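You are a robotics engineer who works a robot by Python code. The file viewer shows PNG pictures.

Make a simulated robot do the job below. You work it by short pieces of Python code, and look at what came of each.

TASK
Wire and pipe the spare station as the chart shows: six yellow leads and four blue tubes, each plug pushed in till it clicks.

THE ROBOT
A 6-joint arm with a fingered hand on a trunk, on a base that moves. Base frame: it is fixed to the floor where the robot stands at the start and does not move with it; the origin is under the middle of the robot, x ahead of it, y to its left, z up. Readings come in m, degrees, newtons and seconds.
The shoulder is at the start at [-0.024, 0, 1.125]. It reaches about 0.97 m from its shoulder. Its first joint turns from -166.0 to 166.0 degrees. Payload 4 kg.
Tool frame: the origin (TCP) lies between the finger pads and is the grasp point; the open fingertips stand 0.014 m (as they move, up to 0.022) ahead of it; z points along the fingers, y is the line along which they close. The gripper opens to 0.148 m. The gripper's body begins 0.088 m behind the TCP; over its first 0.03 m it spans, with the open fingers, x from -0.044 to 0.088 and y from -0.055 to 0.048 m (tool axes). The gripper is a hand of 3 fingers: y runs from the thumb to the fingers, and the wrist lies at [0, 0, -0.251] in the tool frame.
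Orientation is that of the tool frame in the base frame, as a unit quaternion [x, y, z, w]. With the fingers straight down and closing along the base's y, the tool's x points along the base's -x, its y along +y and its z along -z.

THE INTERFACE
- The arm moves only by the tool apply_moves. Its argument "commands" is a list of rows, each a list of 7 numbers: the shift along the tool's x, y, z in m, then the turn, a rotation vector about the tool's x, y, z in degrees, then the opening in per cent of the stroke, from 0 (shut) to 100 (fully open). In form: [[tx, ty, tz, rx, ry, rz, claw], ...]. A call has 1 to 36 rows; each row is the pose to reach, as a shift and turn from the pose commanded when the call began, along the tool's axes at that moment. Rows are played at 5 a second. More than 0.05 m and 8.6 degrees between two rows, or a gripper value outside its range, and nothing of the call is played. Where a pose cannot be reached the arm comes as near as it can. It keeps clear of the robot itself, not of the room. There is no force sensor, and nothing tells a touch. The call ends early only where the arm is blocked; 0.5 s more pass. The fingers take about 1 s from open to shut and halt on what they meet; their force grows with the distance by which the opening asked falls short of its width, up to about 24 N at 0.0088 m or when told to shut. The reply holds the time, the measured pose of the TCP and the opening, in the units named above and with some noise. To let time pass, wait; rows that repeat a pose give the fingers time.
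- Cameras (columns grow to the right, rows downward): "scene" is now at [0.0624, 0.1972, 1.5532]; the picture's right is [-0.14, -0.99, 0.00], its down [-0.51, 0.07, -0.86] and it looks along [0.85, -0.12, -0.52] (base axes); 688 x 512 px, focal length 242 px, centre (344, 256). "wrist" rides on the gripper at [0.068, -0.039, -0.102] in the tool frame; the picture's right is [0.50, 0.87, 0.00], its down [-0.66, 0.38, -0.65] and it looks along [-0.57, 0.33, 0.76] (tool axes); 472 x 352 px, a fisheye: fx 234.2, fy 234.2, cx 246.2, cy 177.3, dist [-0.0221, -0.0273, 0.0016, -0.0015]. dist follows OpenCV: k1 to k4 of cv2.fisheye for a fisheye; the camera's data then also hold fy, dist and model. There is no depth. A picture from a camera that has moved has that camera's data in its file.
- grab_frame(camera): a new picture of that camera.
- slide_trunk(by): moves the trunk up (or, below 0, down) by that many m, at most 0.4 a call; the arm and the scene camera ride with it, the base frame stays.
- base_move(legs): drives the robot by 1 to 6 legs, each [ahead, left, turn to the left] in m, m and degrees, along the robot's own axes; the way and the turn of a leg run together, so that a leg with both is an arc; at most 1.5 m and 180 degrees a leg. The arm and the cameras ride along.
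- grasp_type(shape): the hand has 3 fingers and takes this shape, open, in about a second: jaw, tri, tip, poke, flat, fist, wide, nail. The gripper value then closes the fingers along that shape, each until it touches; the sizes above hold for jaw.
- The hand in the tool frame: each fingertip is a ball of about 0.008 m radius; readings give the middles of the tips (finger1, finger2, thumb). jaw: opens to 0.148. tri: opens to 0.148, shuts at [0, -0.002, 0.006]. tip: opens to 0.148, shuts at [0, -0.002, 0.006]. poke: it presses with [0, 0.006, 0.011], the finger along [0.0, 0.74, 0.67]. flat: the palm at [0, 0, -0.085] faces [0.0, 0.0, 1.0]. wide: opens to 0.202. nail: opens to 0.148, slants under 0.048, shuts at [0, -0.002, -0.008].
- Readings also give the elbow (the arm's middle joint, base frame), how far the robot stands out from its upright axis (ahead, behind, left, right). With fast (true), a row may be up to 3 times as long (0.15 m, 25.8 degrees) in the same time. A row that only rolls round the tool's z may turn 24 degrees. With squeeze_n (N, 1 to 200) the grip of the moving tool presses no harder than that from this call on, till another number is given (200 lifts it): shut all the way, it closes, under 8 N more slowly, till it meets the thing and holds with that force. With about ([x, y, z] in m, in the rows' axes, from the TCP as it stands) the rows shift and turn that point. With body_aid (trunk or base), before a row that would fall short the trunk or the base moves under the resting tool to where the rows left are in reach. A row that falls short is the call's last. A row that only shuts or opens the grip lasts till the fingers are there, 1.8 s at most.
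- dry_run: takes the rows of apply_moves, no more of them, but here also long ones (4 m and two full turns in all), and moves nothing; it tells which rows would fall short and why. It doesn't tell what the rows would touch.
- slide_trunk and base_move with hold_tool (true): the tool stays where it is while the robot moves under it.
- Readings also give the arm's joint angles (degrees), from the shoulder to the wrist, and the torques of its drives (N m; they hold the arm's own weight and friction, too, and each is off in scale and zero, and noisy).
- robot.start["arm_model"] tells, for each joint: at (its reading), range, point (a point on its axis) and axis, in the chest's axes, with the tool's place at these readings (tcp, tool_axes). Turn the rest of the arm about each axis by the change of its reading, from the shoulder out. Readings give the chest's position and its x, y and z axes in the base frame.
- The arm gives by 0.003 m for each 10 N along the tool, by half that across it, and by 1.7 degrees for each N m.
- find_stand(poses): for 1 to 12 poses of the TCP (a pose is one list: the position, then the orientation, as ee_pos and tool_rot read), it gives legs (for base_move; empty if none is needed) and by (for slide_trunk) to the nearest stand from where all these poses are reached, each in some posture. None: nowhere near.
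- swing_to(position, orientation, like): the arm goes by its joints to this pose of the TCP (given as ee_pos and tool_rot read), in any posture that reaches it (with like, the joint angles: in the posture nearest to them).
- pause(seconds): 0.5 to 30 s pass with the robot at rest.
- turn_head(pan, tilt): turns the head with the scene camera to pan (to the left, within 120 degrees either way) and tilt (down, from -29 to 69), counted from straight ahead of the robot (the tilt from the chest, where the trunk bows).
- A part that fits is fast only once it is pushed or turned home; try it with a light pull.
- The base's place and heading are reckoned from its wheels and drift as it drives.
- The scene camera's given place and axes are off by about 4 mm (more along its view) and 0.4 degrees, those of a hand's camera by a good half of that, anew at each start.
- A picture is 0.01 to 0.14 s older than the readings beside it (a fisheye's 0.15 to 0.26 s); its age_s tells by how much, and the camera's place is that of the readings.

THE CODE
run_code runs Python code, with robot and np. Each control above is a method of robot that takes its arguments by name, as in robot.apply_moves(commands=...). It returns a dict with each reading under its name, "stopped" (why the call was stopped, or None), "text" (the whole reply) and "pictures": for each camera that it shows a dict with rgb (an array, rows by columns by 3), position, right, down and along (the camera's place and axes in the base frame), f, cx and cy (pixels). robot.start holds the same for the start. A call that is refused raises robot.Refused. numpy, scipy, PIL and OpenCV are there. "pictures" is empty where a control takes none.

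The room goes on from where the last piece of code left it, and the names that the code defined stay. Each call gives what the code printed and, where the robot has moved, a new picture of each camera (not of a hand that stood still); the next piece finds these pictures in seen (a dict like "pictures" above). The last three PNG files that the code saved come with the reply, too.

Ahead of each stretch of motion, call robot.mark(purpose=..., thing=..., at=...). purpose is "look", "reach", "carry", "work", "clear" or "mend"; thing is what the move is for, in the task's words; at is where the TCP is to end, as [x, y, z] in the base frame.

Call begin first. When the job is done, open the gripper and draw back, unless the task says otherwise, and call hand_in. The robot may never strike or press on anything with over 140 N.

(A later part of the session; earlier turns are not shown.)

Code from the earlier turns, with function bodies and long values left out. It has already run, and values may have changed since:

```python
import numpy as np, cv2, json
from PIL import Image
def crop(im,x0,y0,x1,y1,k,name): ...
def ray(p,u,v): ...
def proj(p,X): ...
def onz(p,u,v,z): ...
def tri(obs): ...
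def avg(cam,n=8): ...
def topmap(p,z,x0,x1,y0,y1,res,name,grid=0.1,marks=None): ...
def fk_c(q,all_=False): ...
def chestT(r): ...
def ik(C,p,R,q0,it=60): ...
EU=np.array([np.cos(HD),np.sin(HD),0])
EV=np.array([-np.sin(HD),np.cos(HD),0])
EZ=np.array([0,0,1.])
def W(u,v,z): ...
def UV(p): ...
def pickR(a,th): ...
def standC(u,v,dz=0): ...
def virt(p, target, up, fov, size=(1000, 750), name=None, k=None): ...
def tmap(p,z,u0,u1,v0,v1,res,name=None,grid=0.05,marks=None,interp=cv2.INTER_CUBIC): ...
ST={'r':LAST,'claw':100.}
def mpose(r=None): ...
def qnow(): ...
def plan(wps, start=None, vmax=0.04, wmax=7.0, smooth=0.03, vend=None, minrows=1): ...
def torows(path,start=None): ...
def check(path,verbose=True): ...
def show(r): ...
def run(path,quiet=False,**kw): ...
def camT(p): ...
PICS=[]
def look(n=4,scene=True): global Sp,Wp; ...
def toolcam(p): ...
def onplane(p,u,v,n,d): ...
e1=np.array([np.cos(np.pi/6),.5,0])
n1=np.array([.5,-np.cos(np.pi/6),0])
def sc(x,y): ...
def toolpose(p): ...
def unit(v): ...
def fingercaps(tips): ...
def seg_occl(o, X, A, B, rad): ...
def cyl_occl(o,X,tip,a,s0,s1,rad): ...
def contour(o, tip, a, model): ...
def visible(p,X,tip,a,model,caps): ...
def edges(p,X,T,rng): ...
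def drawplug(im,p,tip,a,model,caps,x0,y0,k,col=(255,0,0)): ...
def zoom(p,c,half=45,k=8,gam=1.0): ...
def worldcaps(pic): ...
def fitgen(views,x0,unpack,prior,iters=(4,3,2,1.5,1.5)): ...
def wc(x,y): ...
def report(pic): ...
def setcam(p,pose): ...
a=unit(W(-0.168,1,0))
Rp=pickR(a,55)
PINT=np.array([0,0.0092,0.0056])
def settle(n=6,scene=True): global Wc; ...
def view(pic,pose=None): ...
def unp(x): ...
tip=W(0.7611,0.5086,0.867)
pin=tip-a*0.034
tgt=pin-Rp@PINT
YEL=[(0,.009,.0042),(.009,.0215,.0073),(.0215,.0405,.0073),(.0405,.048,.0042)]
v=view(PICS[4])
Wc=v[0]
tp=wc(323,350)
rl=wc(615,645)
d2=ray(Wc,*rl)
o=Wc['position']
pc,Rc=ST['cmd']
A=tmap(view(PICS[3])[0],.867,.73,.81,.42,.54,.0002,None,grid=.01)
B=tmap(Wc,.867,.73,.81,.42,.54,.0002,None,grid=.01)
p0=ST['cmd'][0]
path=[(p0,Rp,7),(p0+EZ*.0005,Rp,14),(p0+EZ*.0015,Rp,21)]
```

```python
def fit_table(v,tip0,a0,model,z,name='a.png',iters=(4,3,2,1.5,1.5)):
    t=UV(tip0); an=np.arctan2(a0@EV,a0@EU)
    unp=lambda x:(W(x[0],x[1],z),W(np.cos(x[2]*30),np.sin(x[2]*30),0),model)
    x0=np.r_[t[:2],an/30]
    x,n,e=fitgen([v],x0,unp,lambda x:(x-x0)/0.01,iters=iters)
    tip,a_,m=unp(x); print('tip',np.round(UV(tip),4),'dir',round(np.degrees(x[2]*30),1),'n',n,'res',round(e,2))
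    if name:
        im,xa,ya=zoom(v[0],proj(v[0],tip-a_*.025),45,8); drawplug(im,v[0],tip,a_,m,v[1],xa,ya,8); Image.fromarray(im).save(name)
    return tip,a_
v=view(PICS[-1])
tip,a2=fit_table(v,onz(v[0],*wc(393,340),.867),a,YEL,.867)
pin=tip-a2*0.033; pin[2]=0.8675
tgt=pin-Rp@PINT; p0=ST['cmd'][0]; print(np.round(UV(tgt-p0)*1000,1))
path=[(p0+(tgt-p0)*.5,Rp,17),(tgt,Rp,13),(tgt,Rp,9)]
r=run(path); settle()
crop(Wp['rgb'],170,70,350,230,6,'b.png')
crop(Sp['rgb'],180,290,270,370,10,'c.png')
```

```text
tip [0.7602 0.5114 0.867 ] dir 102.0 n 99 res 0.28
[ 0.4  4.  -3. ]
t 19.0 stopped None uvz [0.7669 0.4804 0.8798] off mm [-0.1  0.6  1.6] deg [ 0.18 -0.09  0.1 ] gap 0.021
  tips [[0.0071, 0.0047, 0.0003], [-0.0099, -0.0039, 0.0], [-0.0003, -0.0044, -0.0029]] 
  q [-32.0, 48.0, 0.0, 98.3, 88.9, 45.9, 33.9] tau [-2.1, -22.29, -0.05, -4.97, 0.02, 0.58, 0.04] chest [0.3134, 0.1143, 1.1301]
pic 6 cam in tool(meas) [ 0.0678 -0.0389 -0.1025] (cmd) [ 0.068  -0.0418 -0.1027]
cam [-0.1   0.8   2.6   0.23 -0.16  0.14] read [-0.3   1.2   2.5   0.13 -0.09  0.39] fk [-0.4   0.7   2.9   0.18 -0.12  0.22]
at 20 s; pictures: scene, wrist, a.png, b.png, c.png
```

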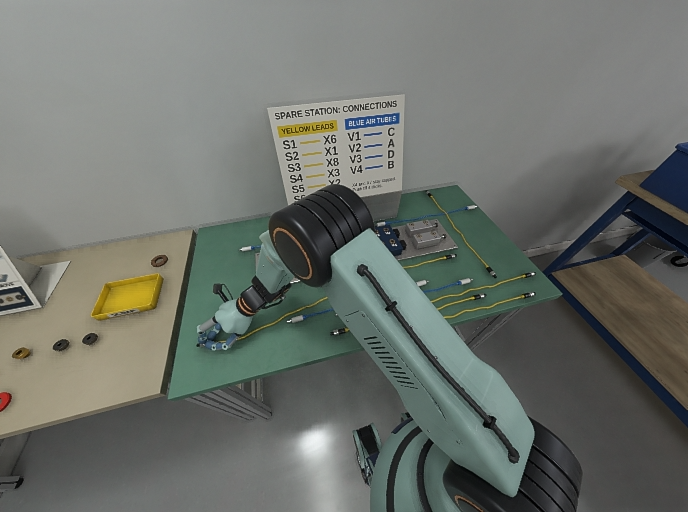

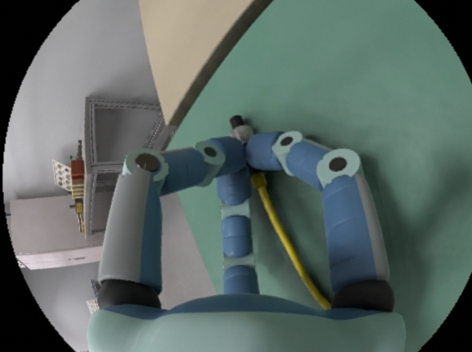

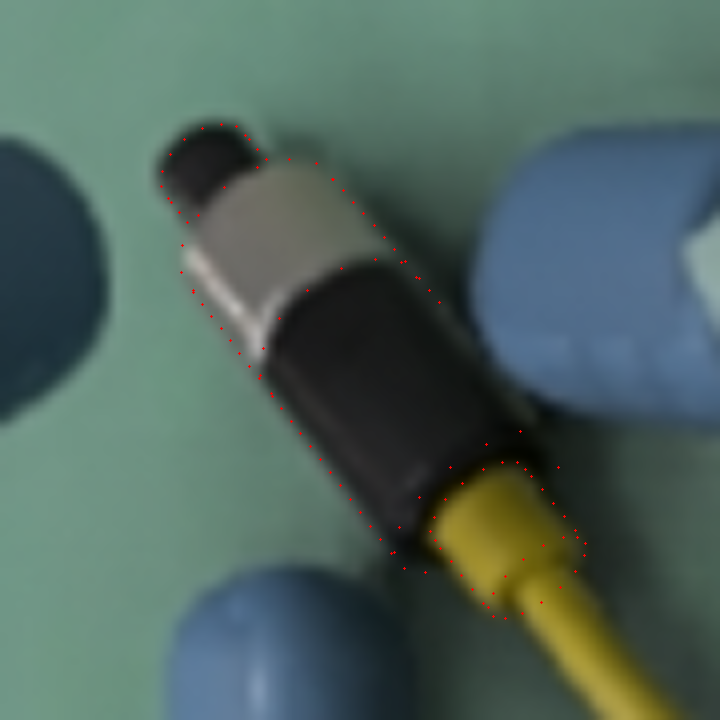

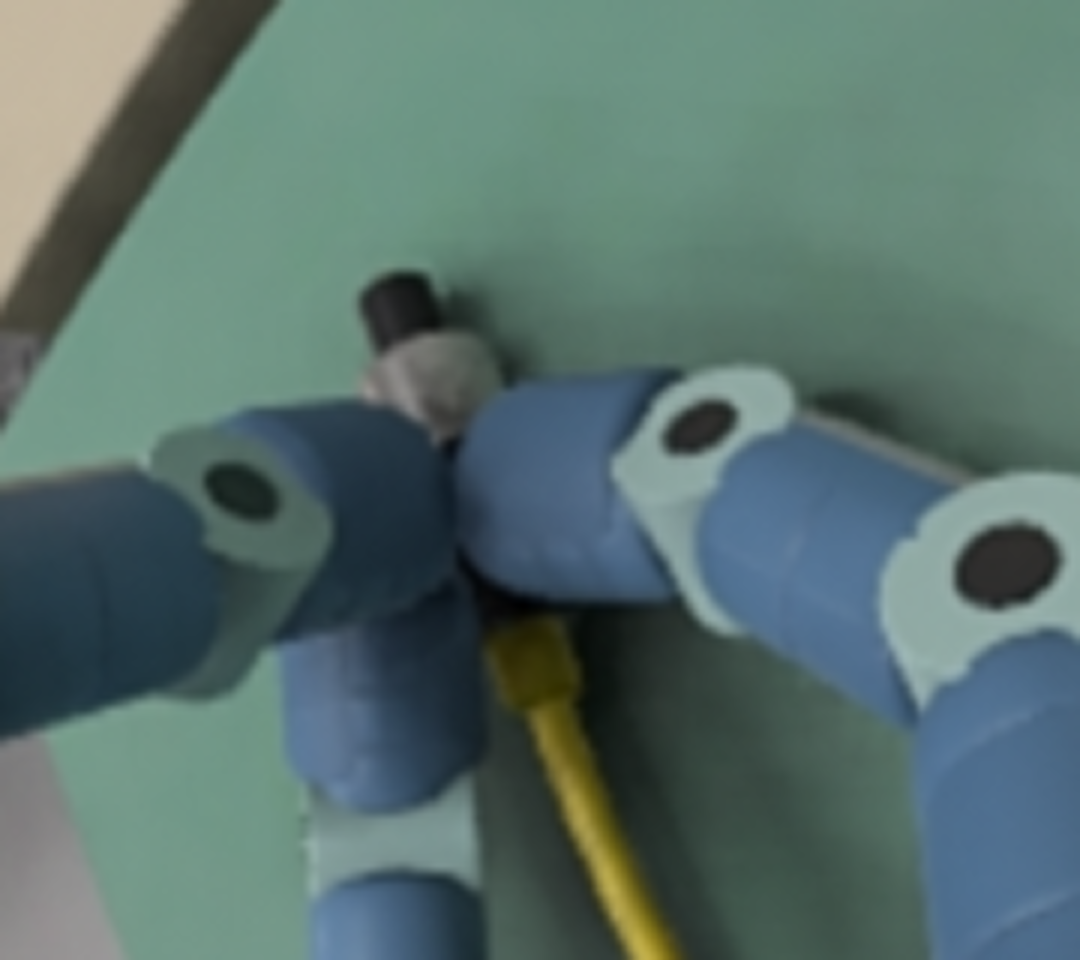

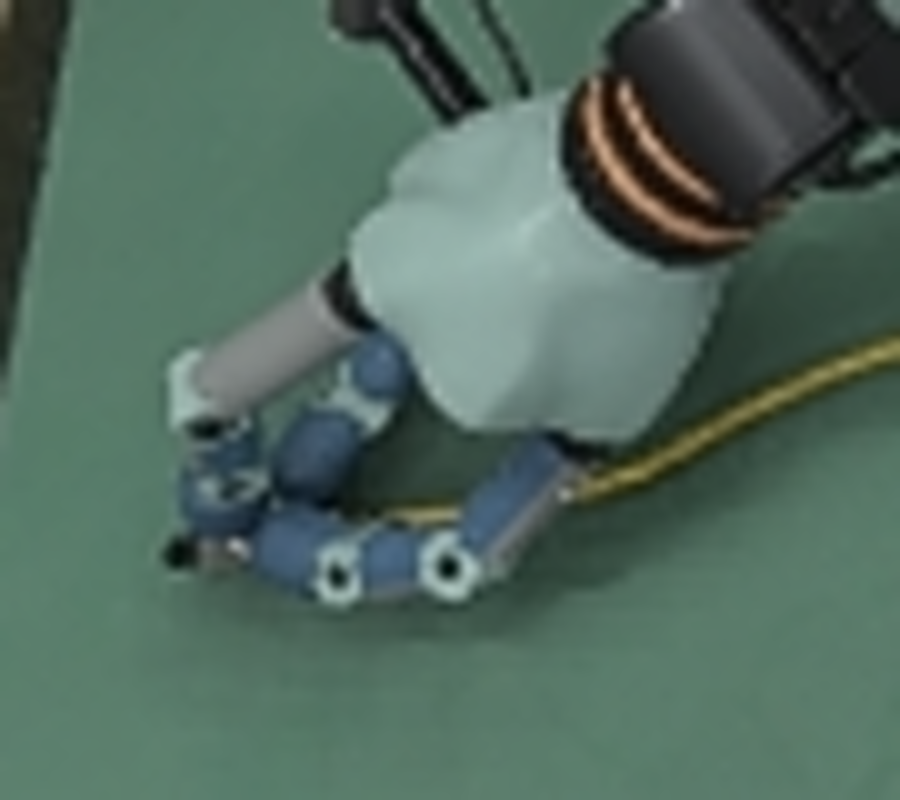

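```python
p0=ST['cmd'][0]
path=[(p0+EZ*.002,Rp,15),(p0+EZ*.004,Rp,24)]
r=run(path); settle()
v=view(PICS[-1])
crop(Wp['rgb'],170,70,350,230,6,'b.png')
```

```text
t 20.4 stopped None uvz [0.7671 0.4814 0.8814] off mm [ 0.1  1.6 -0.8] deg [ 0.08 -0.08  0.11] gap 0.0336
  tips [[0.0218, 0.0124, 0.006], [-0.025, 0.0131, 0.0066], [-0.0004, -0.025, 0.0059]] 
  q [-32.0, 47.5, 0.0, 98.5, 88.7, 45.9, 34.3] tau [-2.03, -23.21, 0.07, -5.79, 0.04, 0.8, 0.01] chest [0.3135, 0.1144, 1.1301]
pic 7 cam in tool(meas) [ 0.0683 -0.0409 -0.103 ] (cmd) [ 0.0685 -0.0411 -0.1013]
cam [ 0.2   1.4   1.2   0.09 -0.06  0.11] read [-0.1   1.6  -0.8   0.08 -0.08  0.11] fk [-0.2   0.    1.1   0.03 -0.07  0.19]
at 21 s; pictures: scene, wrist, b.png
```

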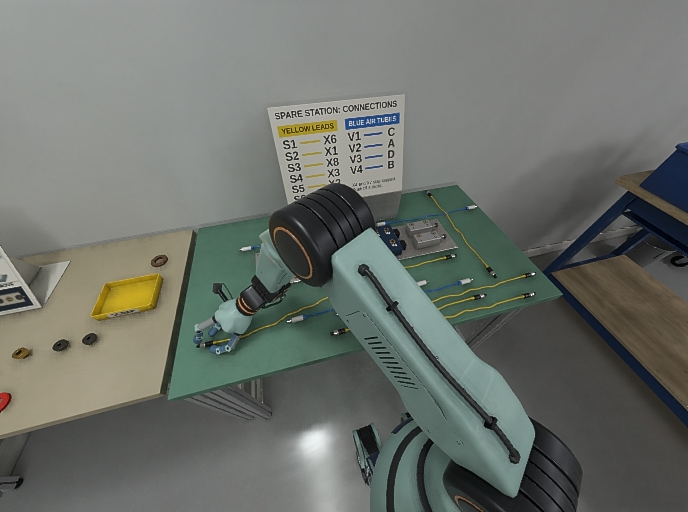

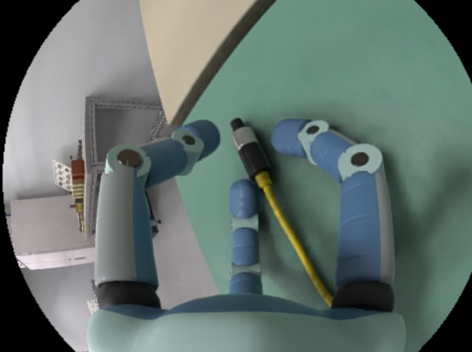

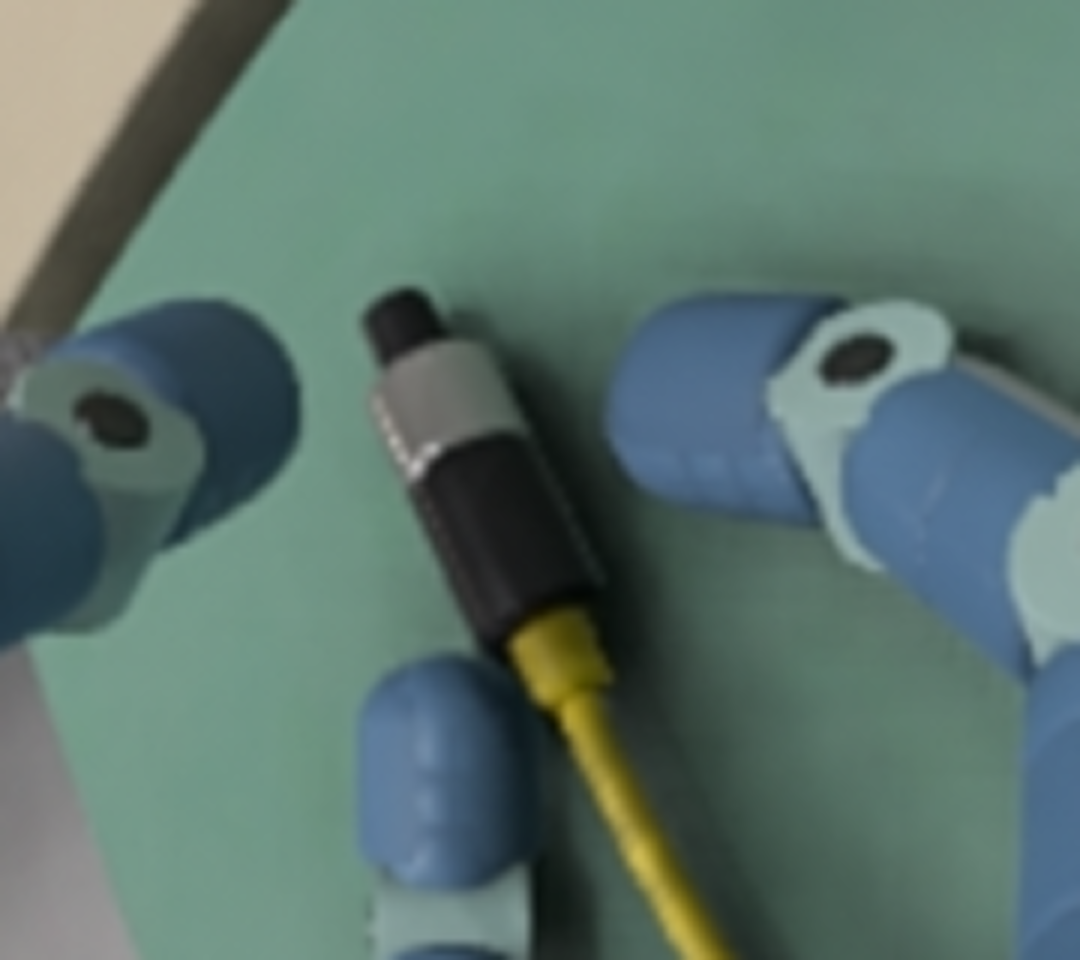

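```python
YEL=[(0,.009,.0041),(.009,.0215,.0071),(.0215,.0405,.0071),(.0405,.048,.0041)]
t0=onz(v[0],*wc(402,322),.867); t1=onz(v[0],*wc(572,685),.867)
tip,a=fit_table(v,t0,unit(t0-t1),YEL,.867)
Rp=pickR(a,55)
pin=tip-a*0.032; pin[2]=0.8675
tgt=pin-Rp@PINT; p0=ST['cmd'][0]; print(np.round(UV(tgt-p0)*1000,1))
path=plan([(tgt+EZ*.003,Rp,22)],vmax=0.01,wmax=4)+[(tgt+EZ*.001,Rp,18),(tgt,Rp,15),(tgt,Rp,0)]
r=run(path,squeeze_n=7); settle()
crop(Wp['rgb'],170,70,350,230,6,'b.png')
crop(Sp['rgb'],180,290,270,370,10,'c.png')
```

```text
tip [0.7622 0.5168 0.867 ] dir 87.9 n 114 res 0.29
[-5.9  5.8 -4. ]
t 24.6 stopped None uvz [0.7611 0.4857 0.8796] off mm [-0.   0.2  1.4] deg [0.17 0.08 0.18] gap 0.0101
  tips [[0.0125, 0.0068, 0.0034], [-0.0131, 0.0069, 0.0038], [0.0002, -0.005, 0.0054]] 
  q [-35.1, 45.3, 0.0, 106.6, 110.0, 40.7, 23.2] tau [-2.01, -20.89, 0.03, -3.78, -0.02, 0.23, -0.01] chest [0.3134, 0.1142, 1.1301]
pic 8 cam in tool(meas) [ 0.068  -0.0398 -0.1017] (cmd) [ 0.0682 -0.0412 -0.1024]
cam [ 0.1   0.8   2.2   0.27 -0.06  0.12] read [-0.1   0.3   1.9   0.17  0.08  0.18] fk [-0.4  -0.1   1.8   0.21  0.01  0.16]
at 25 s; pictures: scene, wrist, a.png, b.png, c.png
```

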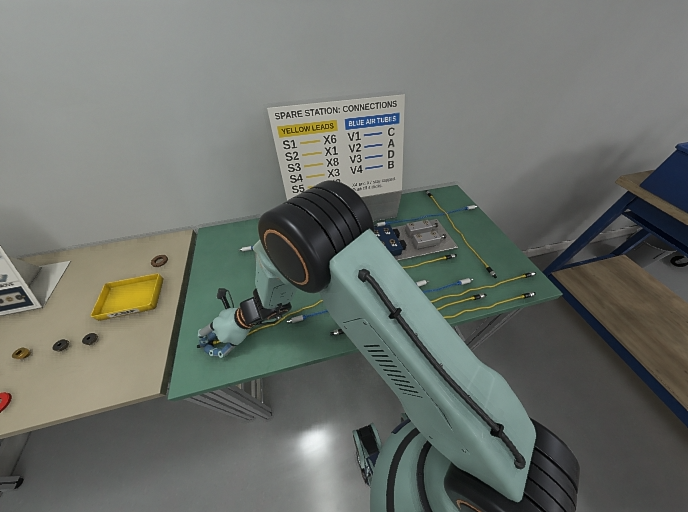

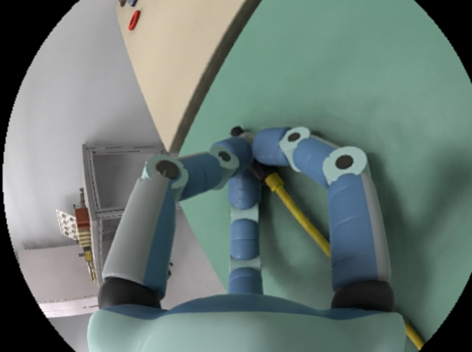

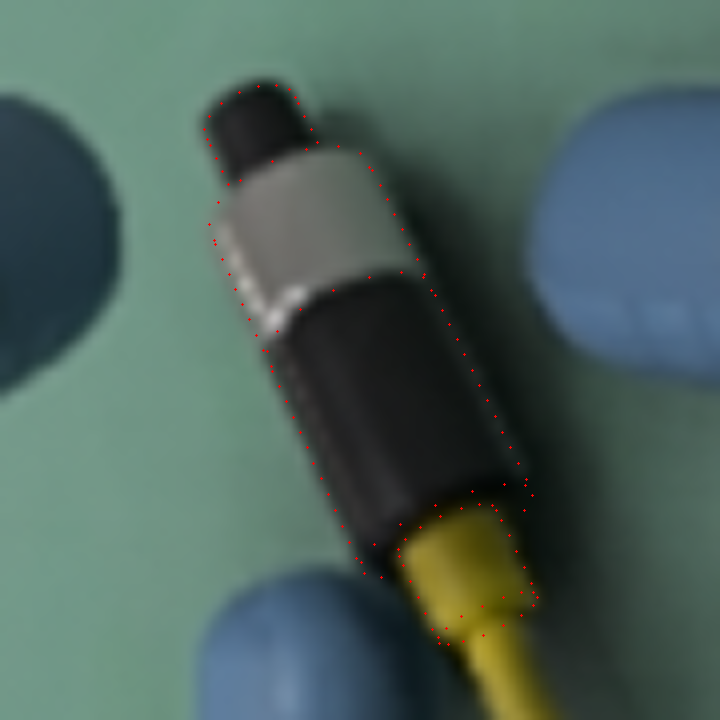

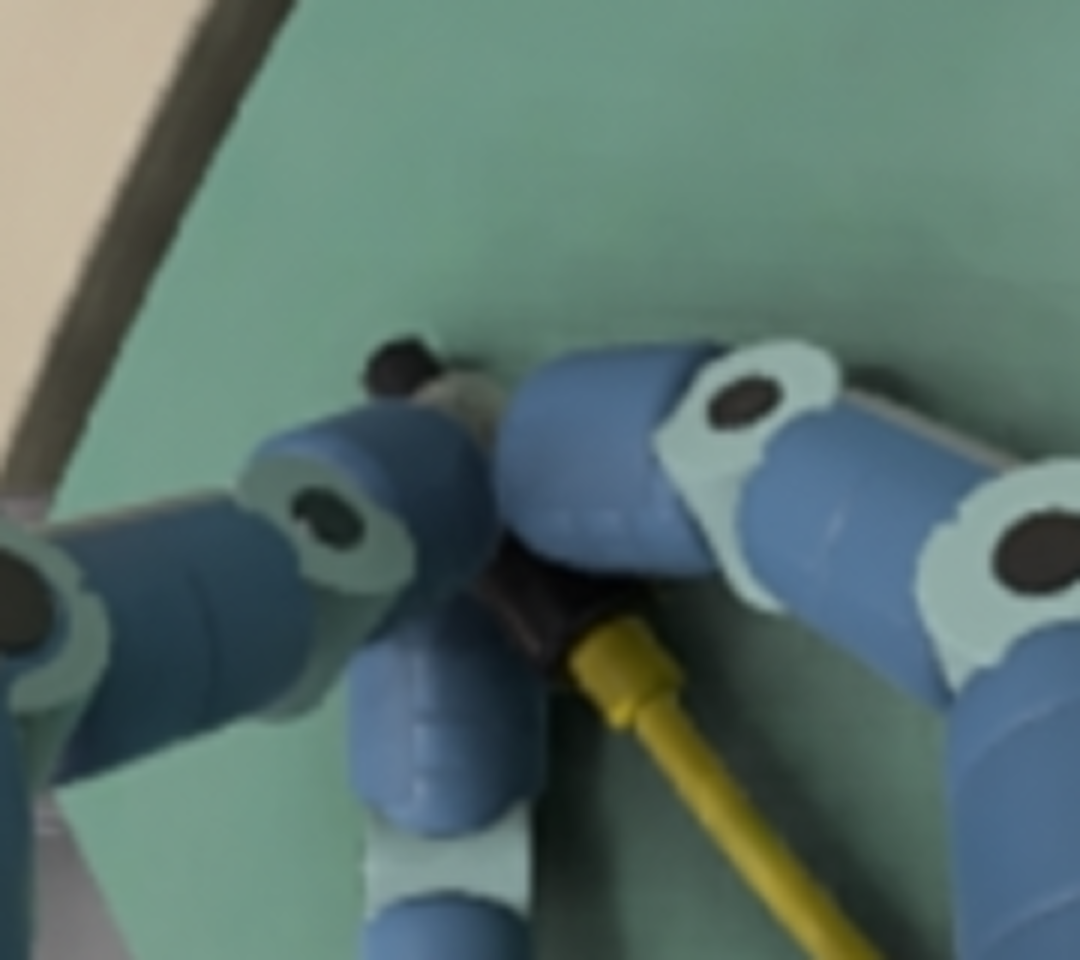

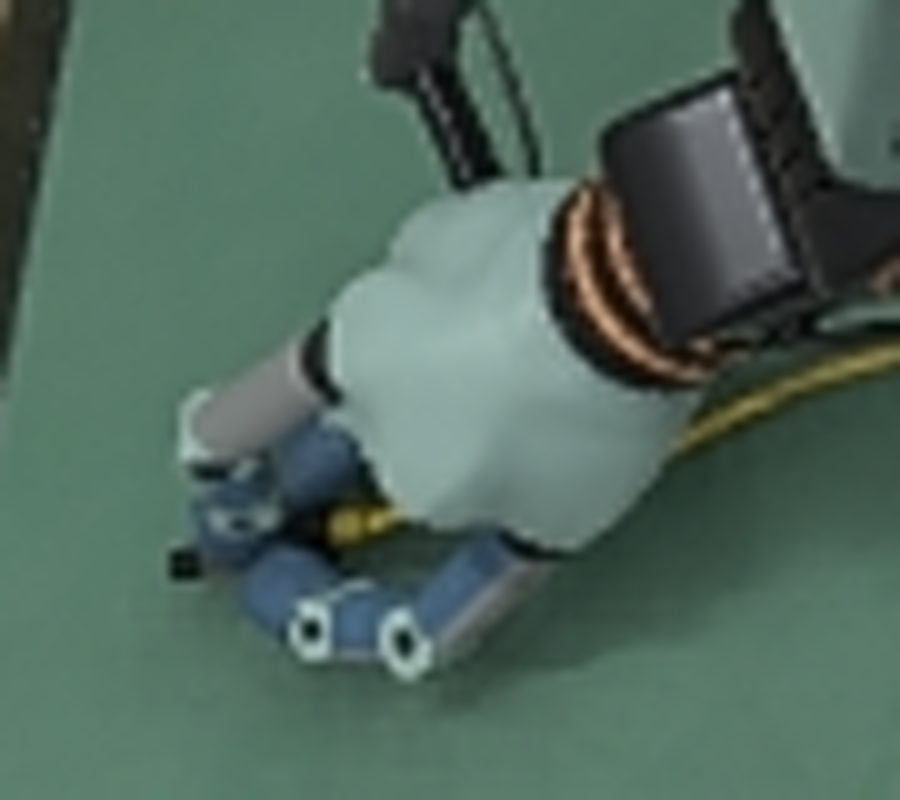

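```python
p0=ST['cmd'][0]
robot.mark(purpose="carry",thing="first plug of the yellow lead for S2-X1",at=[float(x) for x in p0+EZ*.015])
path=[(p0+EZ*d,Rp,0) for d in(.002,.005,.010,.015)]
r=run(path); settle()
crop(Wp['rgb'],170,70,350,230,6,'b.png')
crop(Sp['rgb'],180,290,270,370,10,'c.png')
```

```text
t 26.4 stopped None uvz [0.7614 0.487  0.8929] off mm [ 0.3  1.4 -0.3] deg [ 0.13 -0.12  0.07] gap 0.0024
  tips [[0.0118, 0.0072, 0.0059], [-0.0119, 0.0072, 0.0055], [-0.0002, -0.0044, 0.0062]] 
  q [-35.3, 43.3, 0.0, 107.2, 108.7, 40.1, 25.2] tau [-2.13, -21.67, -0.1, -6.49, 0.11, 1.26, 0.07] chest [0.3134, 0.1144, 1.1301]
pic 9 cam in tool(meas) [ 0.0673 -0.0403 -0.1022] (cmd) [ 0.0678 -0.0408 -0.1008]
cam [-0.3   1.8   0.8   0.06  0.03 -0.04] read [ 0.4   1.4  -0.3   0.14 -0.07  0.23] fk [-0.7   0.3   0.6   0.11  0.12  0.11]
at 27 s; pictures: scene, wrist, b.png, c.png
```

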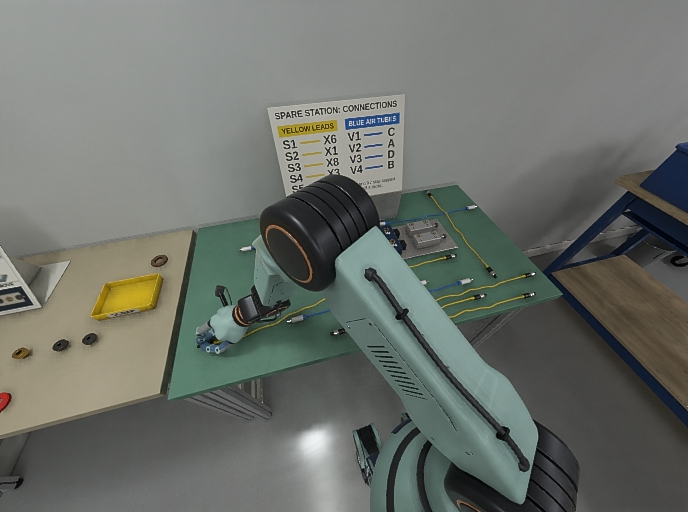

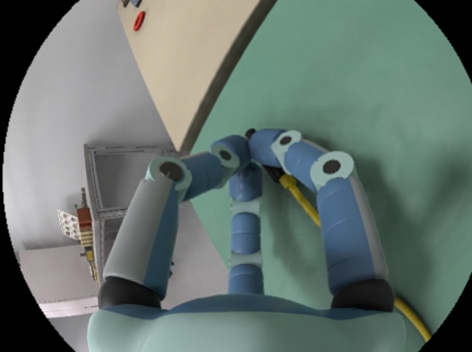

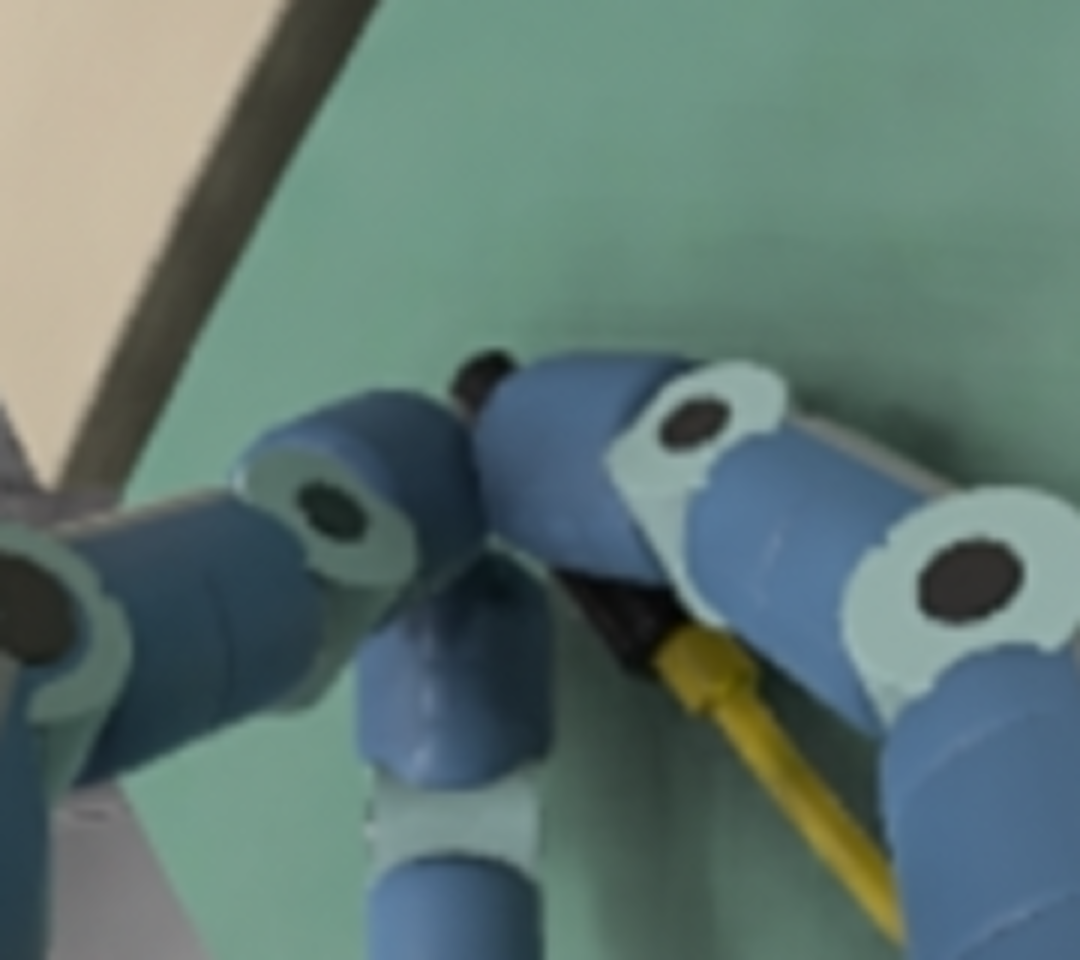

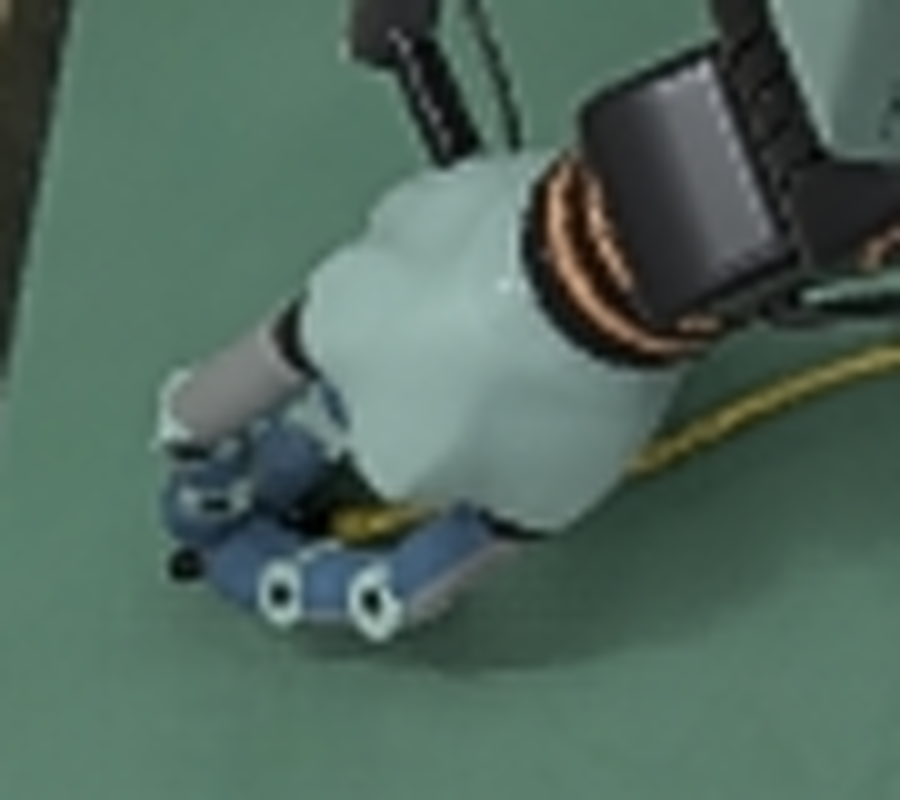

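```python
Rp=pickR(a,50)
pin=tip-a*0.034; pin[2]=0.8675
tgt=pin-Rp@PINT
robot.mark(purpose="mend",thing="grip on the first plug of the yellow lead for S2-X1",at=[float(x) for x in tgt])
path=plan([(tgt+EZ*.012-a*.003,Rp,24),(tgt+EZ*.005,Rp,24)],vmax=0.008,wmax=3,smooth=0.003)
path=[(p,R,max(c,min(24,12+12*i))) for i,(p,R,c) in enumerate(path)]
r=run(path); settle()
v=view(PICS[-1])
tip,a2=fit_table(v,tip,a,YEL,.8665)
TC=toolcam(Wp)
for nm,xy in(('pic8 f1 dist',(745,402)),('pic8 f1 mid',(1048,553)),('pic9 f1 dist',(694,422)),('pic9 mid',(970,580))):
    X=onplane(TC,*wc(*xy),n1,0.009); print(nm,'r,z',round(X@e1,4),round(X[2],4))
```

```text
t 28.0 stopped None uvz [0.7606 0.4838 0.8841] off mm [-0.5 -0.7  1. ] deg [0.16 0.21 0.23] gap 0.0342
  tips [[0.0217, 0.0128, 0.0057], [-0.0224, 0.013, 0.0065], [0.0, -0.0269, 0.006]] 
  q [-36.4, 43.1, 0.0, 105.9, 104.0, 34.9, 30.6] tau [-2.24, -23.06, 0.09, -6.07, 0.27, 1.02, -0.03] chest [0.3135, 0.1144, 1.1301]
pic 10 cam in tool(meas) [ 0.0676 -0.0384 -0.1008] (cmd) [ 0.0676 -0.0386 -0.1022]
cam [-0.8  -0.4   0.2   0.31  0.15  0.11] read [-0.3  -0.8   1.4   0.1   0.17  0.06] fk [-0.7  -0.2   0.9   0.2   0.13  0.17]
tip [0.7606 0.5168 0.8665] dir 89.0 n 119 res 0.28
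pic8 f1 dist r,z 0.0309 -0.0087
pic8 f1 mid r,z 0.0463 -0.038
pic9 f1 dist r,z 0.0265 -0.0083
pic9 mid r,z 0.0411 -0.0375
at 29 s; pictures: scene, wrist, a.png
```

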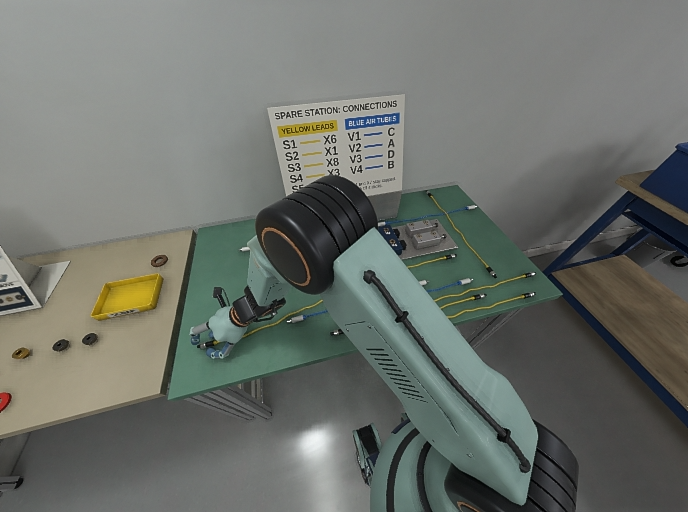

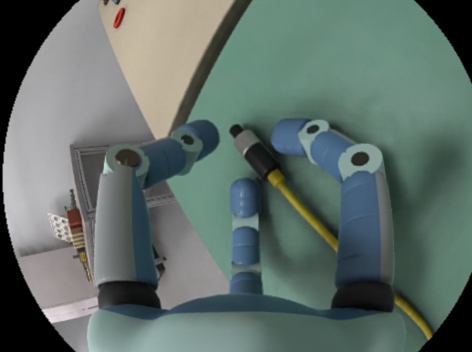

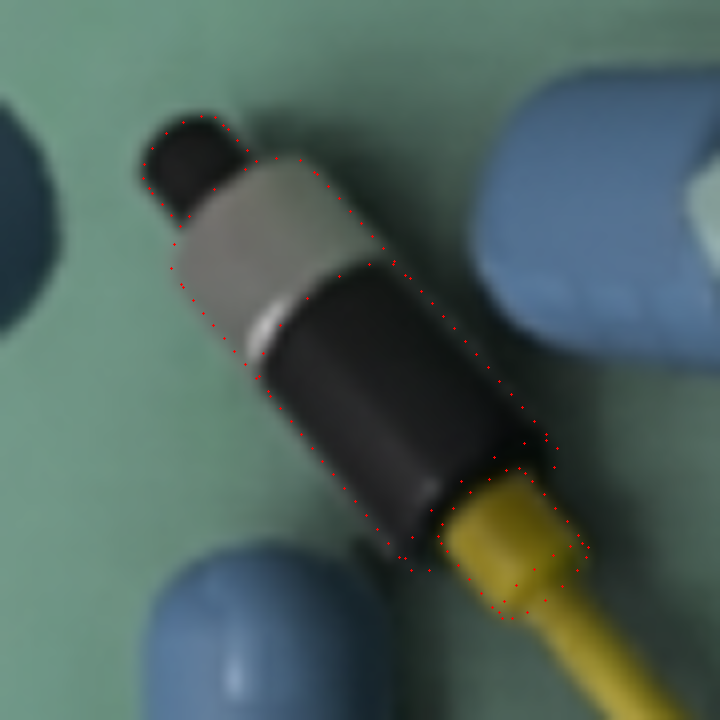

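```python
pin=tip-a2*0.034; pin[2]=0.8675
tgt=pin-Rp@PINT; p0=ST['cmd'][0]; print(np.round(UV(tgt-p0)*1000,1))
path=[((p0+tgt+EZ*.002)/2,Rp,24),(tgt+EZ*.002,Rp,24)]
r=run(path); settle(4); show(ST['r'])
pc,Rc=ST['cmd']; print([np.round(UV(pc+Rc@np.array(t)),4) for t in ST['r']['fingertips']])
```

```text
[-1.  -0.1 -5. ]
t 29.4 stopped None uvz [0.7603 0.4842 0.881 ] off mm [ 0.2 -0.2  0.9] deg [0.15 0.16 0.08] gap 0.0344
  tips [[0.0218, 0.0114, 0.0057], [-0.0217, 0.0122, 0.0062], [0.0, -0.0269, 0.006]] 
  q [-36.4, 43.3, 0.0, 106.0, 104.6, 34.9, 29.9] tau [-2.0, -20.36, -0.11, -5.76, 0.03, 0.67, 0.1] chest [0.3134, 0.1142, 1.1301]
pic 11 cam in tool(meas) [ 0.0681 -0.0394 -0.1021] (cmd) [ 0.0688 -0.0396 -0.1029]
cam [ 0.6  -0.2   1.4   0.33  0.08 -0.05] read [ 0.4  -0.4   1.    0.15  0.16  0.08] fk [ 0.1  -0.7   2.    0.2   0.09  0.03]
t 29.9 stopped None uvz [0.7605 0.484  0.8811] off mm [ 0.4 -0.4  1. ] deg [0.15 0.16 0.08] gap 0.0343
  tips [[0.0218, 0.0114, 0.0057], [-0.0217, 0.0122, 0.0062], [0.0, -0.0269, 0.006]] 
  q [-36.4, 43.3, 0.0, 106.0, 104.6, 34.9, 29.9] tau [-2.41, -20.67, -0.23, -4.72, 0.14, 0.41, 0.03] chest [0.3134, 0.1141, 1.1301]
[array([0.7818, 0.4807, 0.8678]), array([0.7383, 0.4821, 0.8668]), array([0.7609, 0.5063, 0.8969])]
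at 30 s; pictures: scene, wrist
```

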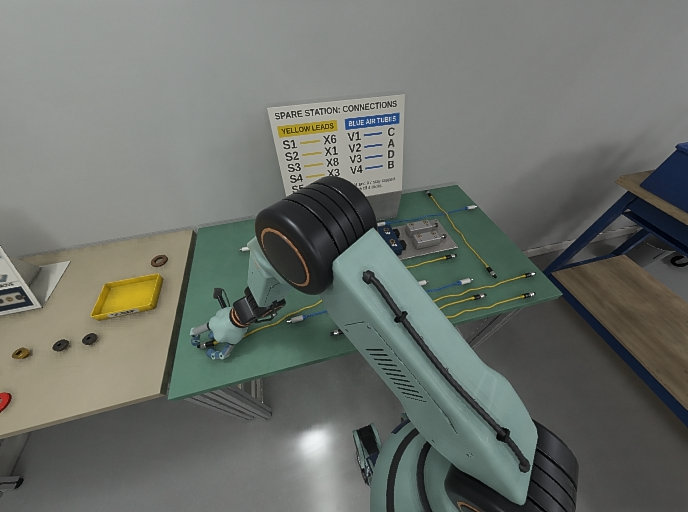

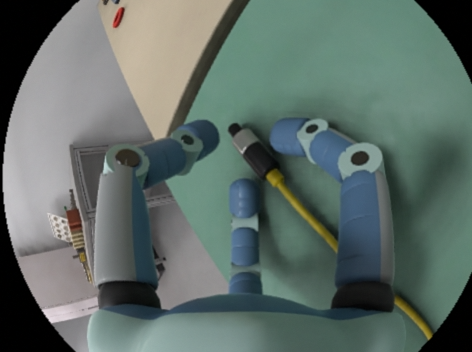

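```python
path=[(tgt+EZ*.0018,Rp,19),(tgt+EZ*.0008,Rp,14),(tgt+EZ*.0008,Rp,10)]
r=run(path,squeeze_n=7); settle(4); show(ST['r'])
pc,Rc=ST['cmd']; print([np.round(UV(pc+Rc@np.array(t)),4) for t in ST['r']['fingertips']])
crop(Wp['rgb'],170,70,350,230,6,'b.png')
```

```text
t 31.8 stopped None uvz [0.7597 0.4844 0.8796] off mm [-0.3 -0.   0.7] deg [0.1  0.17 0.06] gap 0.0183
  tips [[0.0107, 0.0044, 0.003], [-0.012, 0.0048, 0.0041], [0.0003, -0.0102, 0.0029]] 
  q [-36.4, 43.5, 0.0, 106.0, 104.8, 35.0, 29.7] tau [-2.6, -22.42, -0.18, -6.35, 0.27, 1.05, 0.04] chest [0.3134, 0.1143, 1.1301]
pic 12 cam in tool(meas) [ 0.0684 -0.0398 -0.1013] (cmd) [ 0.0684 -0.04   -0.1016]
cam [ 0.3   1.    0.7   0.21  0.03 -0.06] read [-0.3  -0.    0.7   0.1   0.17  0.06] fk [-0.5  -0.5   1.4   0.21  0.19  0.04]
t 32.3 stopped None uvz [0.7597 0.4844 0.8796] off mm [-0.3 -0.   0.7] deg [0.1  0.17 0.06] gap 0.0183
  tips [[0.0107, 0.0044, 0.003], [-0.012, 0.0048, 0.0041], [0.0003, -0.0102, 0.0029]] 
  q [-36.4, 43.5, 0.0, 106.0, 104.8, 35.0, 29.7] tau [-2.46, -22.75, 0.04, -6.48, 0.22, 1.03, 0.01] chest [0.3134, 0.1144, 1.1301]
[array([0.7708, 0.4835, 0.8736]), array([0.7481, 0.4849, 0.8726]), array([0.7607, 0.4932, 0.8849])]
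at 32 s; pictures: scene, wrist, b.png
```

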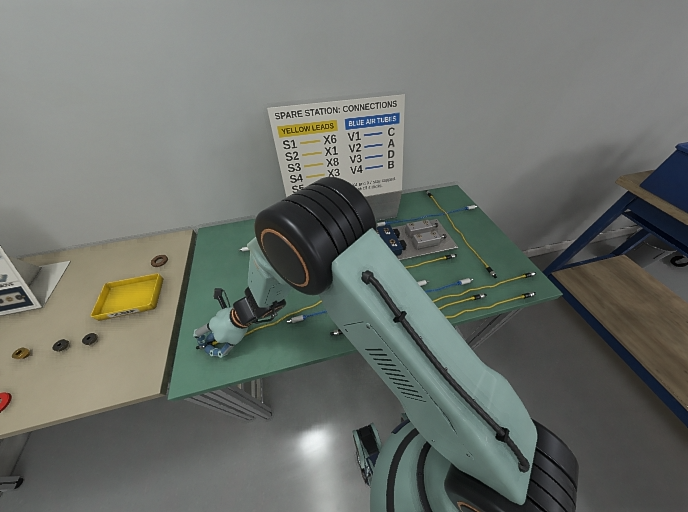

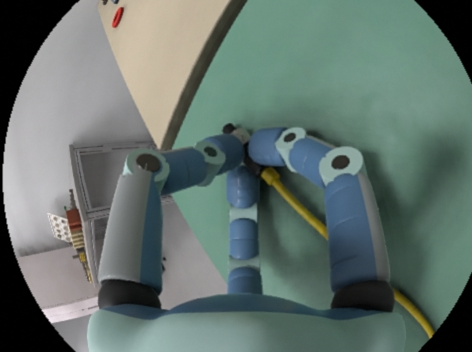

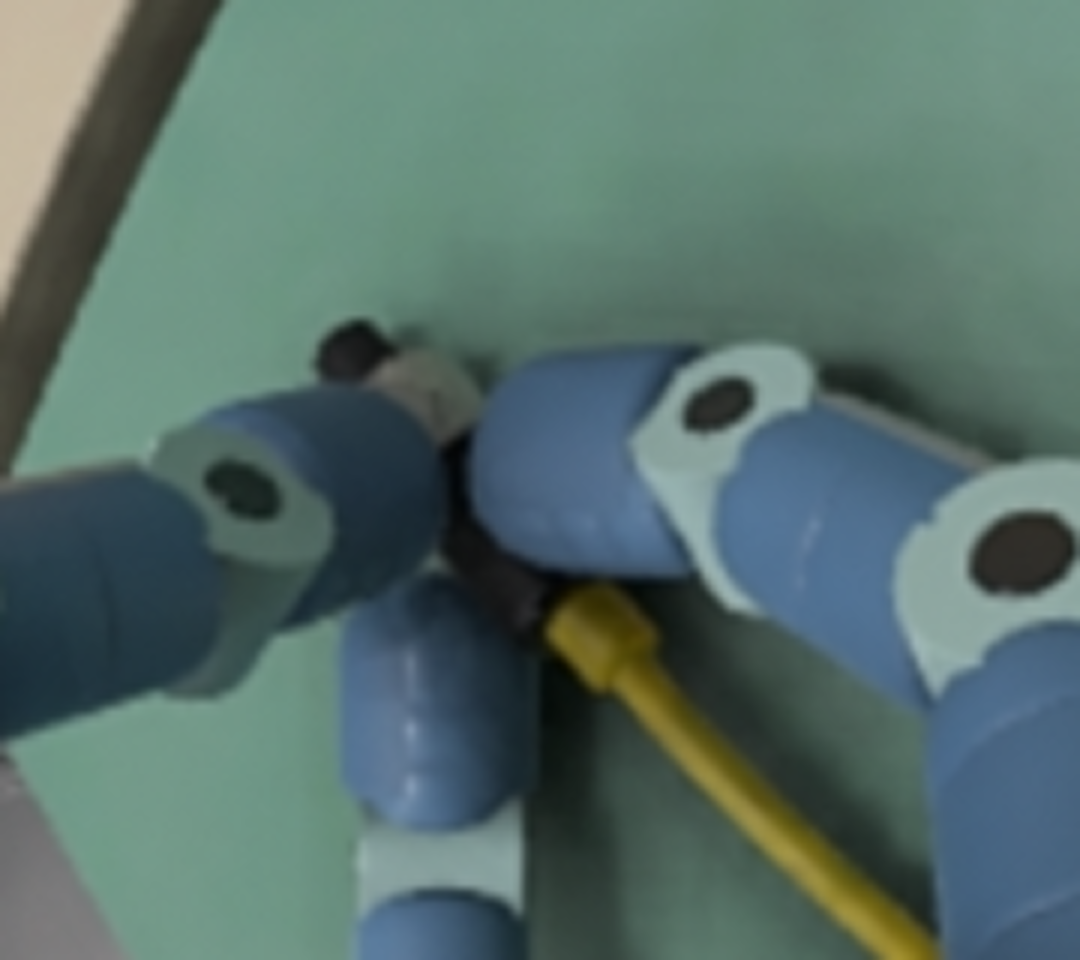

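```python
p0=ST['cmd'][0]
robot.mark(purpose="carry",thing="first plug of the yellow lead for S2-X1",at=[float(x) for x in p0+EZ*.02])
path=[(p0+EZ*d,Rp,10) for d in(.002,.006,.013,.020)]
r=run(path); settle()
crop(Wp['rgb'],170,70,350,230,6,'b.png')
crop(Sp['rgb'],180,290,270,370,10,'c.png')
```

```text
t 33.6 stopped None uvz [0.7596 0.4861 0.8982] off mm [-0.5  1.6 -0.7] deg [0.1  0.17 0.06] gap 0.0183
  tips [[0.0107, 0.0044, 0.003], [-0.012, 0.0048, 0.0041], [0.0003, -0.0102, 0.0029]] 
  q [-36.7, 41.1, 0.0, 106.4, 102.2, 34.4, 33.0] tau [-2.28, -22.84, 0.09, -6.32, 0.16, 1.1, 0.1] chest [0.3135, 0.1144, 1.1301]
pic 13 cam in tool(meas) [ 0.069  -0.0403 -0.1032] (cmd) [ 0.0688 -0.0407 -0.1016]
cam [0.4  1.1  1.3  0.17 0.11 0.14] read [-0.5   1.5  -0.4   0.1   0.17  0.06] fk [ 0.1  -0.    1.1   0.18  0.13  0.07]
at 34 s; pictures: scene, wrist, b.png, c.png
```

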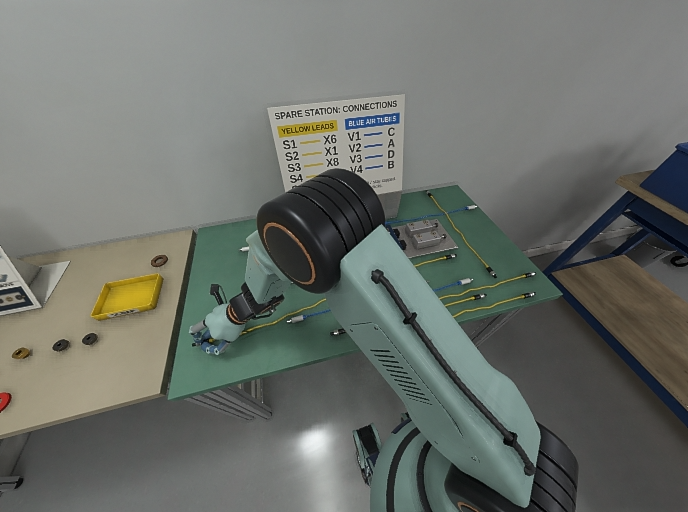

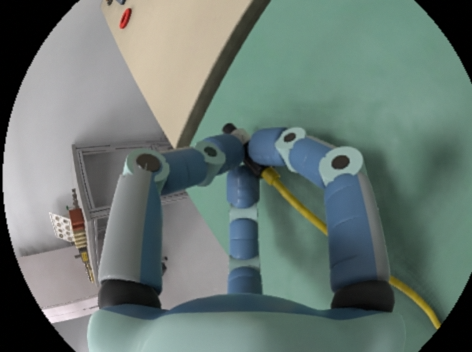

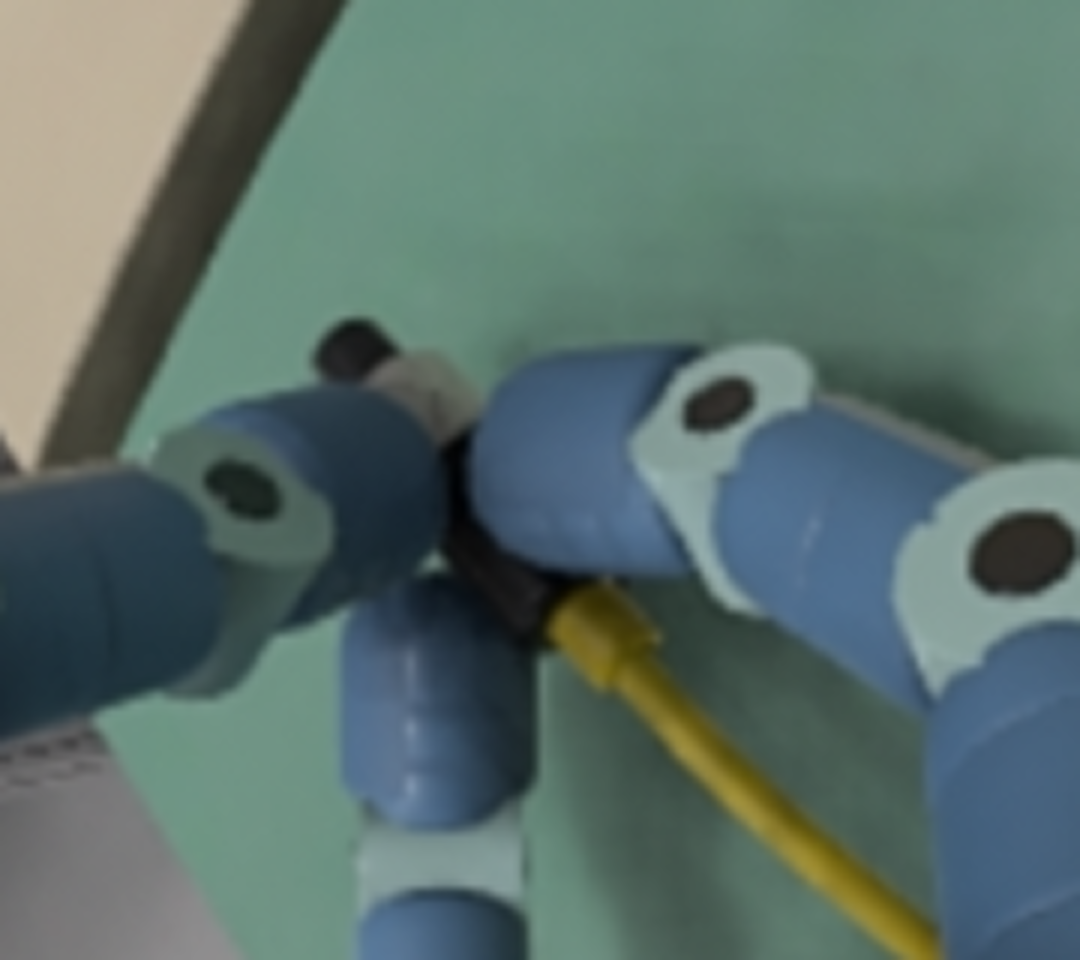

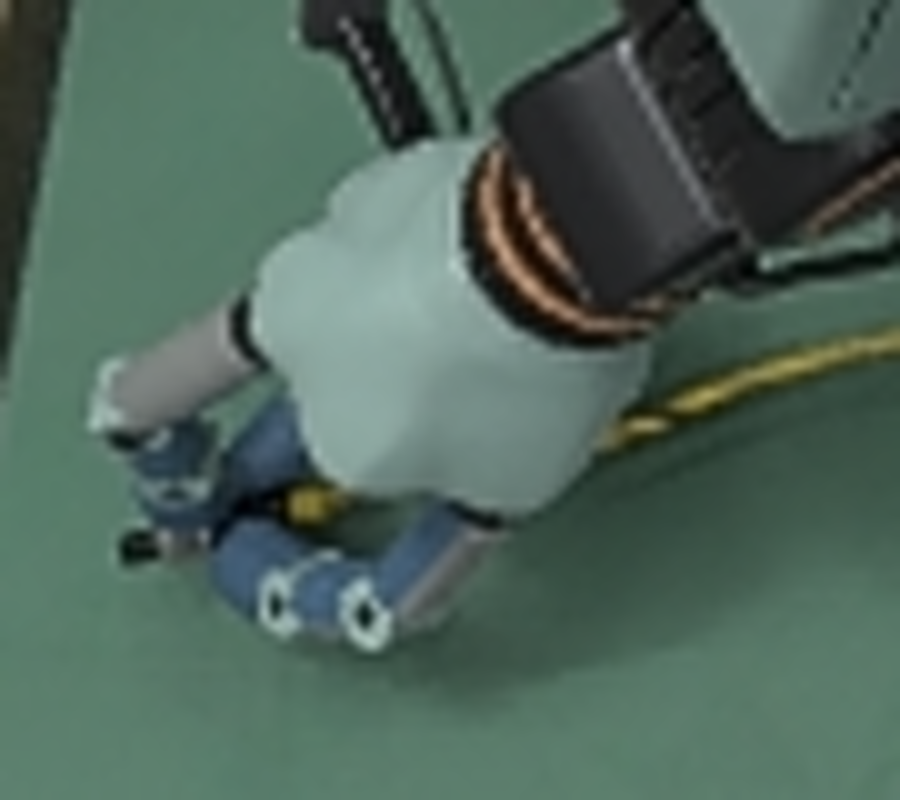

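```python
CAMP=np.array([0.0679,-0.0392,-0.1018])
def adir(yaw,pit): return np.array([np.sin(yaw),-np.cos(yaw)*np.sin(pit),np.cos(yaw)*np.cos(pit)])
def fit_hand(pic,model,tip0=None,a0=None,sx=0.0005,syaw=4,name='a.png',iters=(4,3,2,1.5,1.5),shrink=0.0015):
    p=toolcam(pic['W']); p.pop('_f',None); tips=np.array(pic['r']['fingertips'])
    caps=[(A,B,rad-shrink*(i%3==0)) for i,(A,B,rad) in enumerate(fingercaps(tips))]
    mid=(tips[0]+tips[1])/2; ax=unit(tips[0]-tips[1])
    if a0 is None: a0=adir(0,np.radians(40))
    if tip0 is None: tip0=mid+a0*0.036+np.array([0,a0[2],-a0[1]])*0.002
    unp=lambda x:(x[:3],adir(x[3]*30,x[4]*30),model)
    x0=np.r_[tip0,np.arcsin(a0[0])/30,np.arctan2(-a0[1],a0[2])/30]
    def pr(x):
        t,a_,_=unp(x); s=(t-mid)@a_; c=t-a_*s-mid
        return np.r_[(x-x0)/0.01,c@ax/sx,np.degrees(a_@ax)/syaw]
    x,n,e=fitgen([(p,caps)],x0,unp,pr,iters=iters)
    t,a_,_=unp(x); s=(t-mid)@a_; c=t-a_*s-mid; nn=np.cross(a_,ax)
    print('in hand: tip',np.round(t*1000,1),'yaw,pitch',np.round(np.degrees(x[3:5]*30),1),'pinch s %.1f side %.1f delta %.1f'%(s*1000,c@ax*1000,c@nn*1000),'n',n,'res %.2f'%e)
    if name:
        im,xa,ya=zoom(p,proj(p,t-a_*.025),45,9,0.8); drawplug(im,p,t,a_,model,caps,xa,ya,9); Image.fromarray(im).save(name)
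    return t,a_
t_,a_=fit_hand(PICS[-1],YEL)
t2,a2=fit_hand(PICS[-1],YEL,t_,a_,sx=0.01,syaw=30,name='b.png')
pc,Rc=ST['cmd']
im,xa,ya=zoom(Sp,proj(Sp,pc),16,25)
off=np.array([.6,-1.1])
for tt,aa,col in((t_,a_,(255,0,255)),(t2,a2,(255,255,0))):
    for s_ in(0,.009,.0215,.0405,.048):
        uv=proj(Sp,pc+Rc@(tt-aa*s_))+off; cv2.circle(im,(int((uv[0]-xa+.5)*25),int((uv[1]-ya+.5)*25)),3,col,-1)
for t in ST['r']['fingertips']:
    X=pc+Rc@np.array(t); uv=proj(Sp,X)+off; cv2.circle(im,(int((uv[0]-xa+.5)*25),int((uv[1]-ya+.5)*25)),int(0.008/((X-Sp['position'])@Sp['along'])*241.7*25),(255,0,0),1)
Image.fromarray(im).save('c.png')
```

```text
in hand: tip [  1.4 -18.3  33.4] yaw,pitch [ 2.8 40.4] pinch s 37.6 side 0.1 delta 2.0 n 21 res 0.31
in hand: tip [  2.1 -17.6  30.5] yaw,pitch [-1.6 34.9] pinch s 34.7 side 3.9 delta -2.7 n 23 res 0.21
at 34 s; pictures: a.png, b.png, c.png
```

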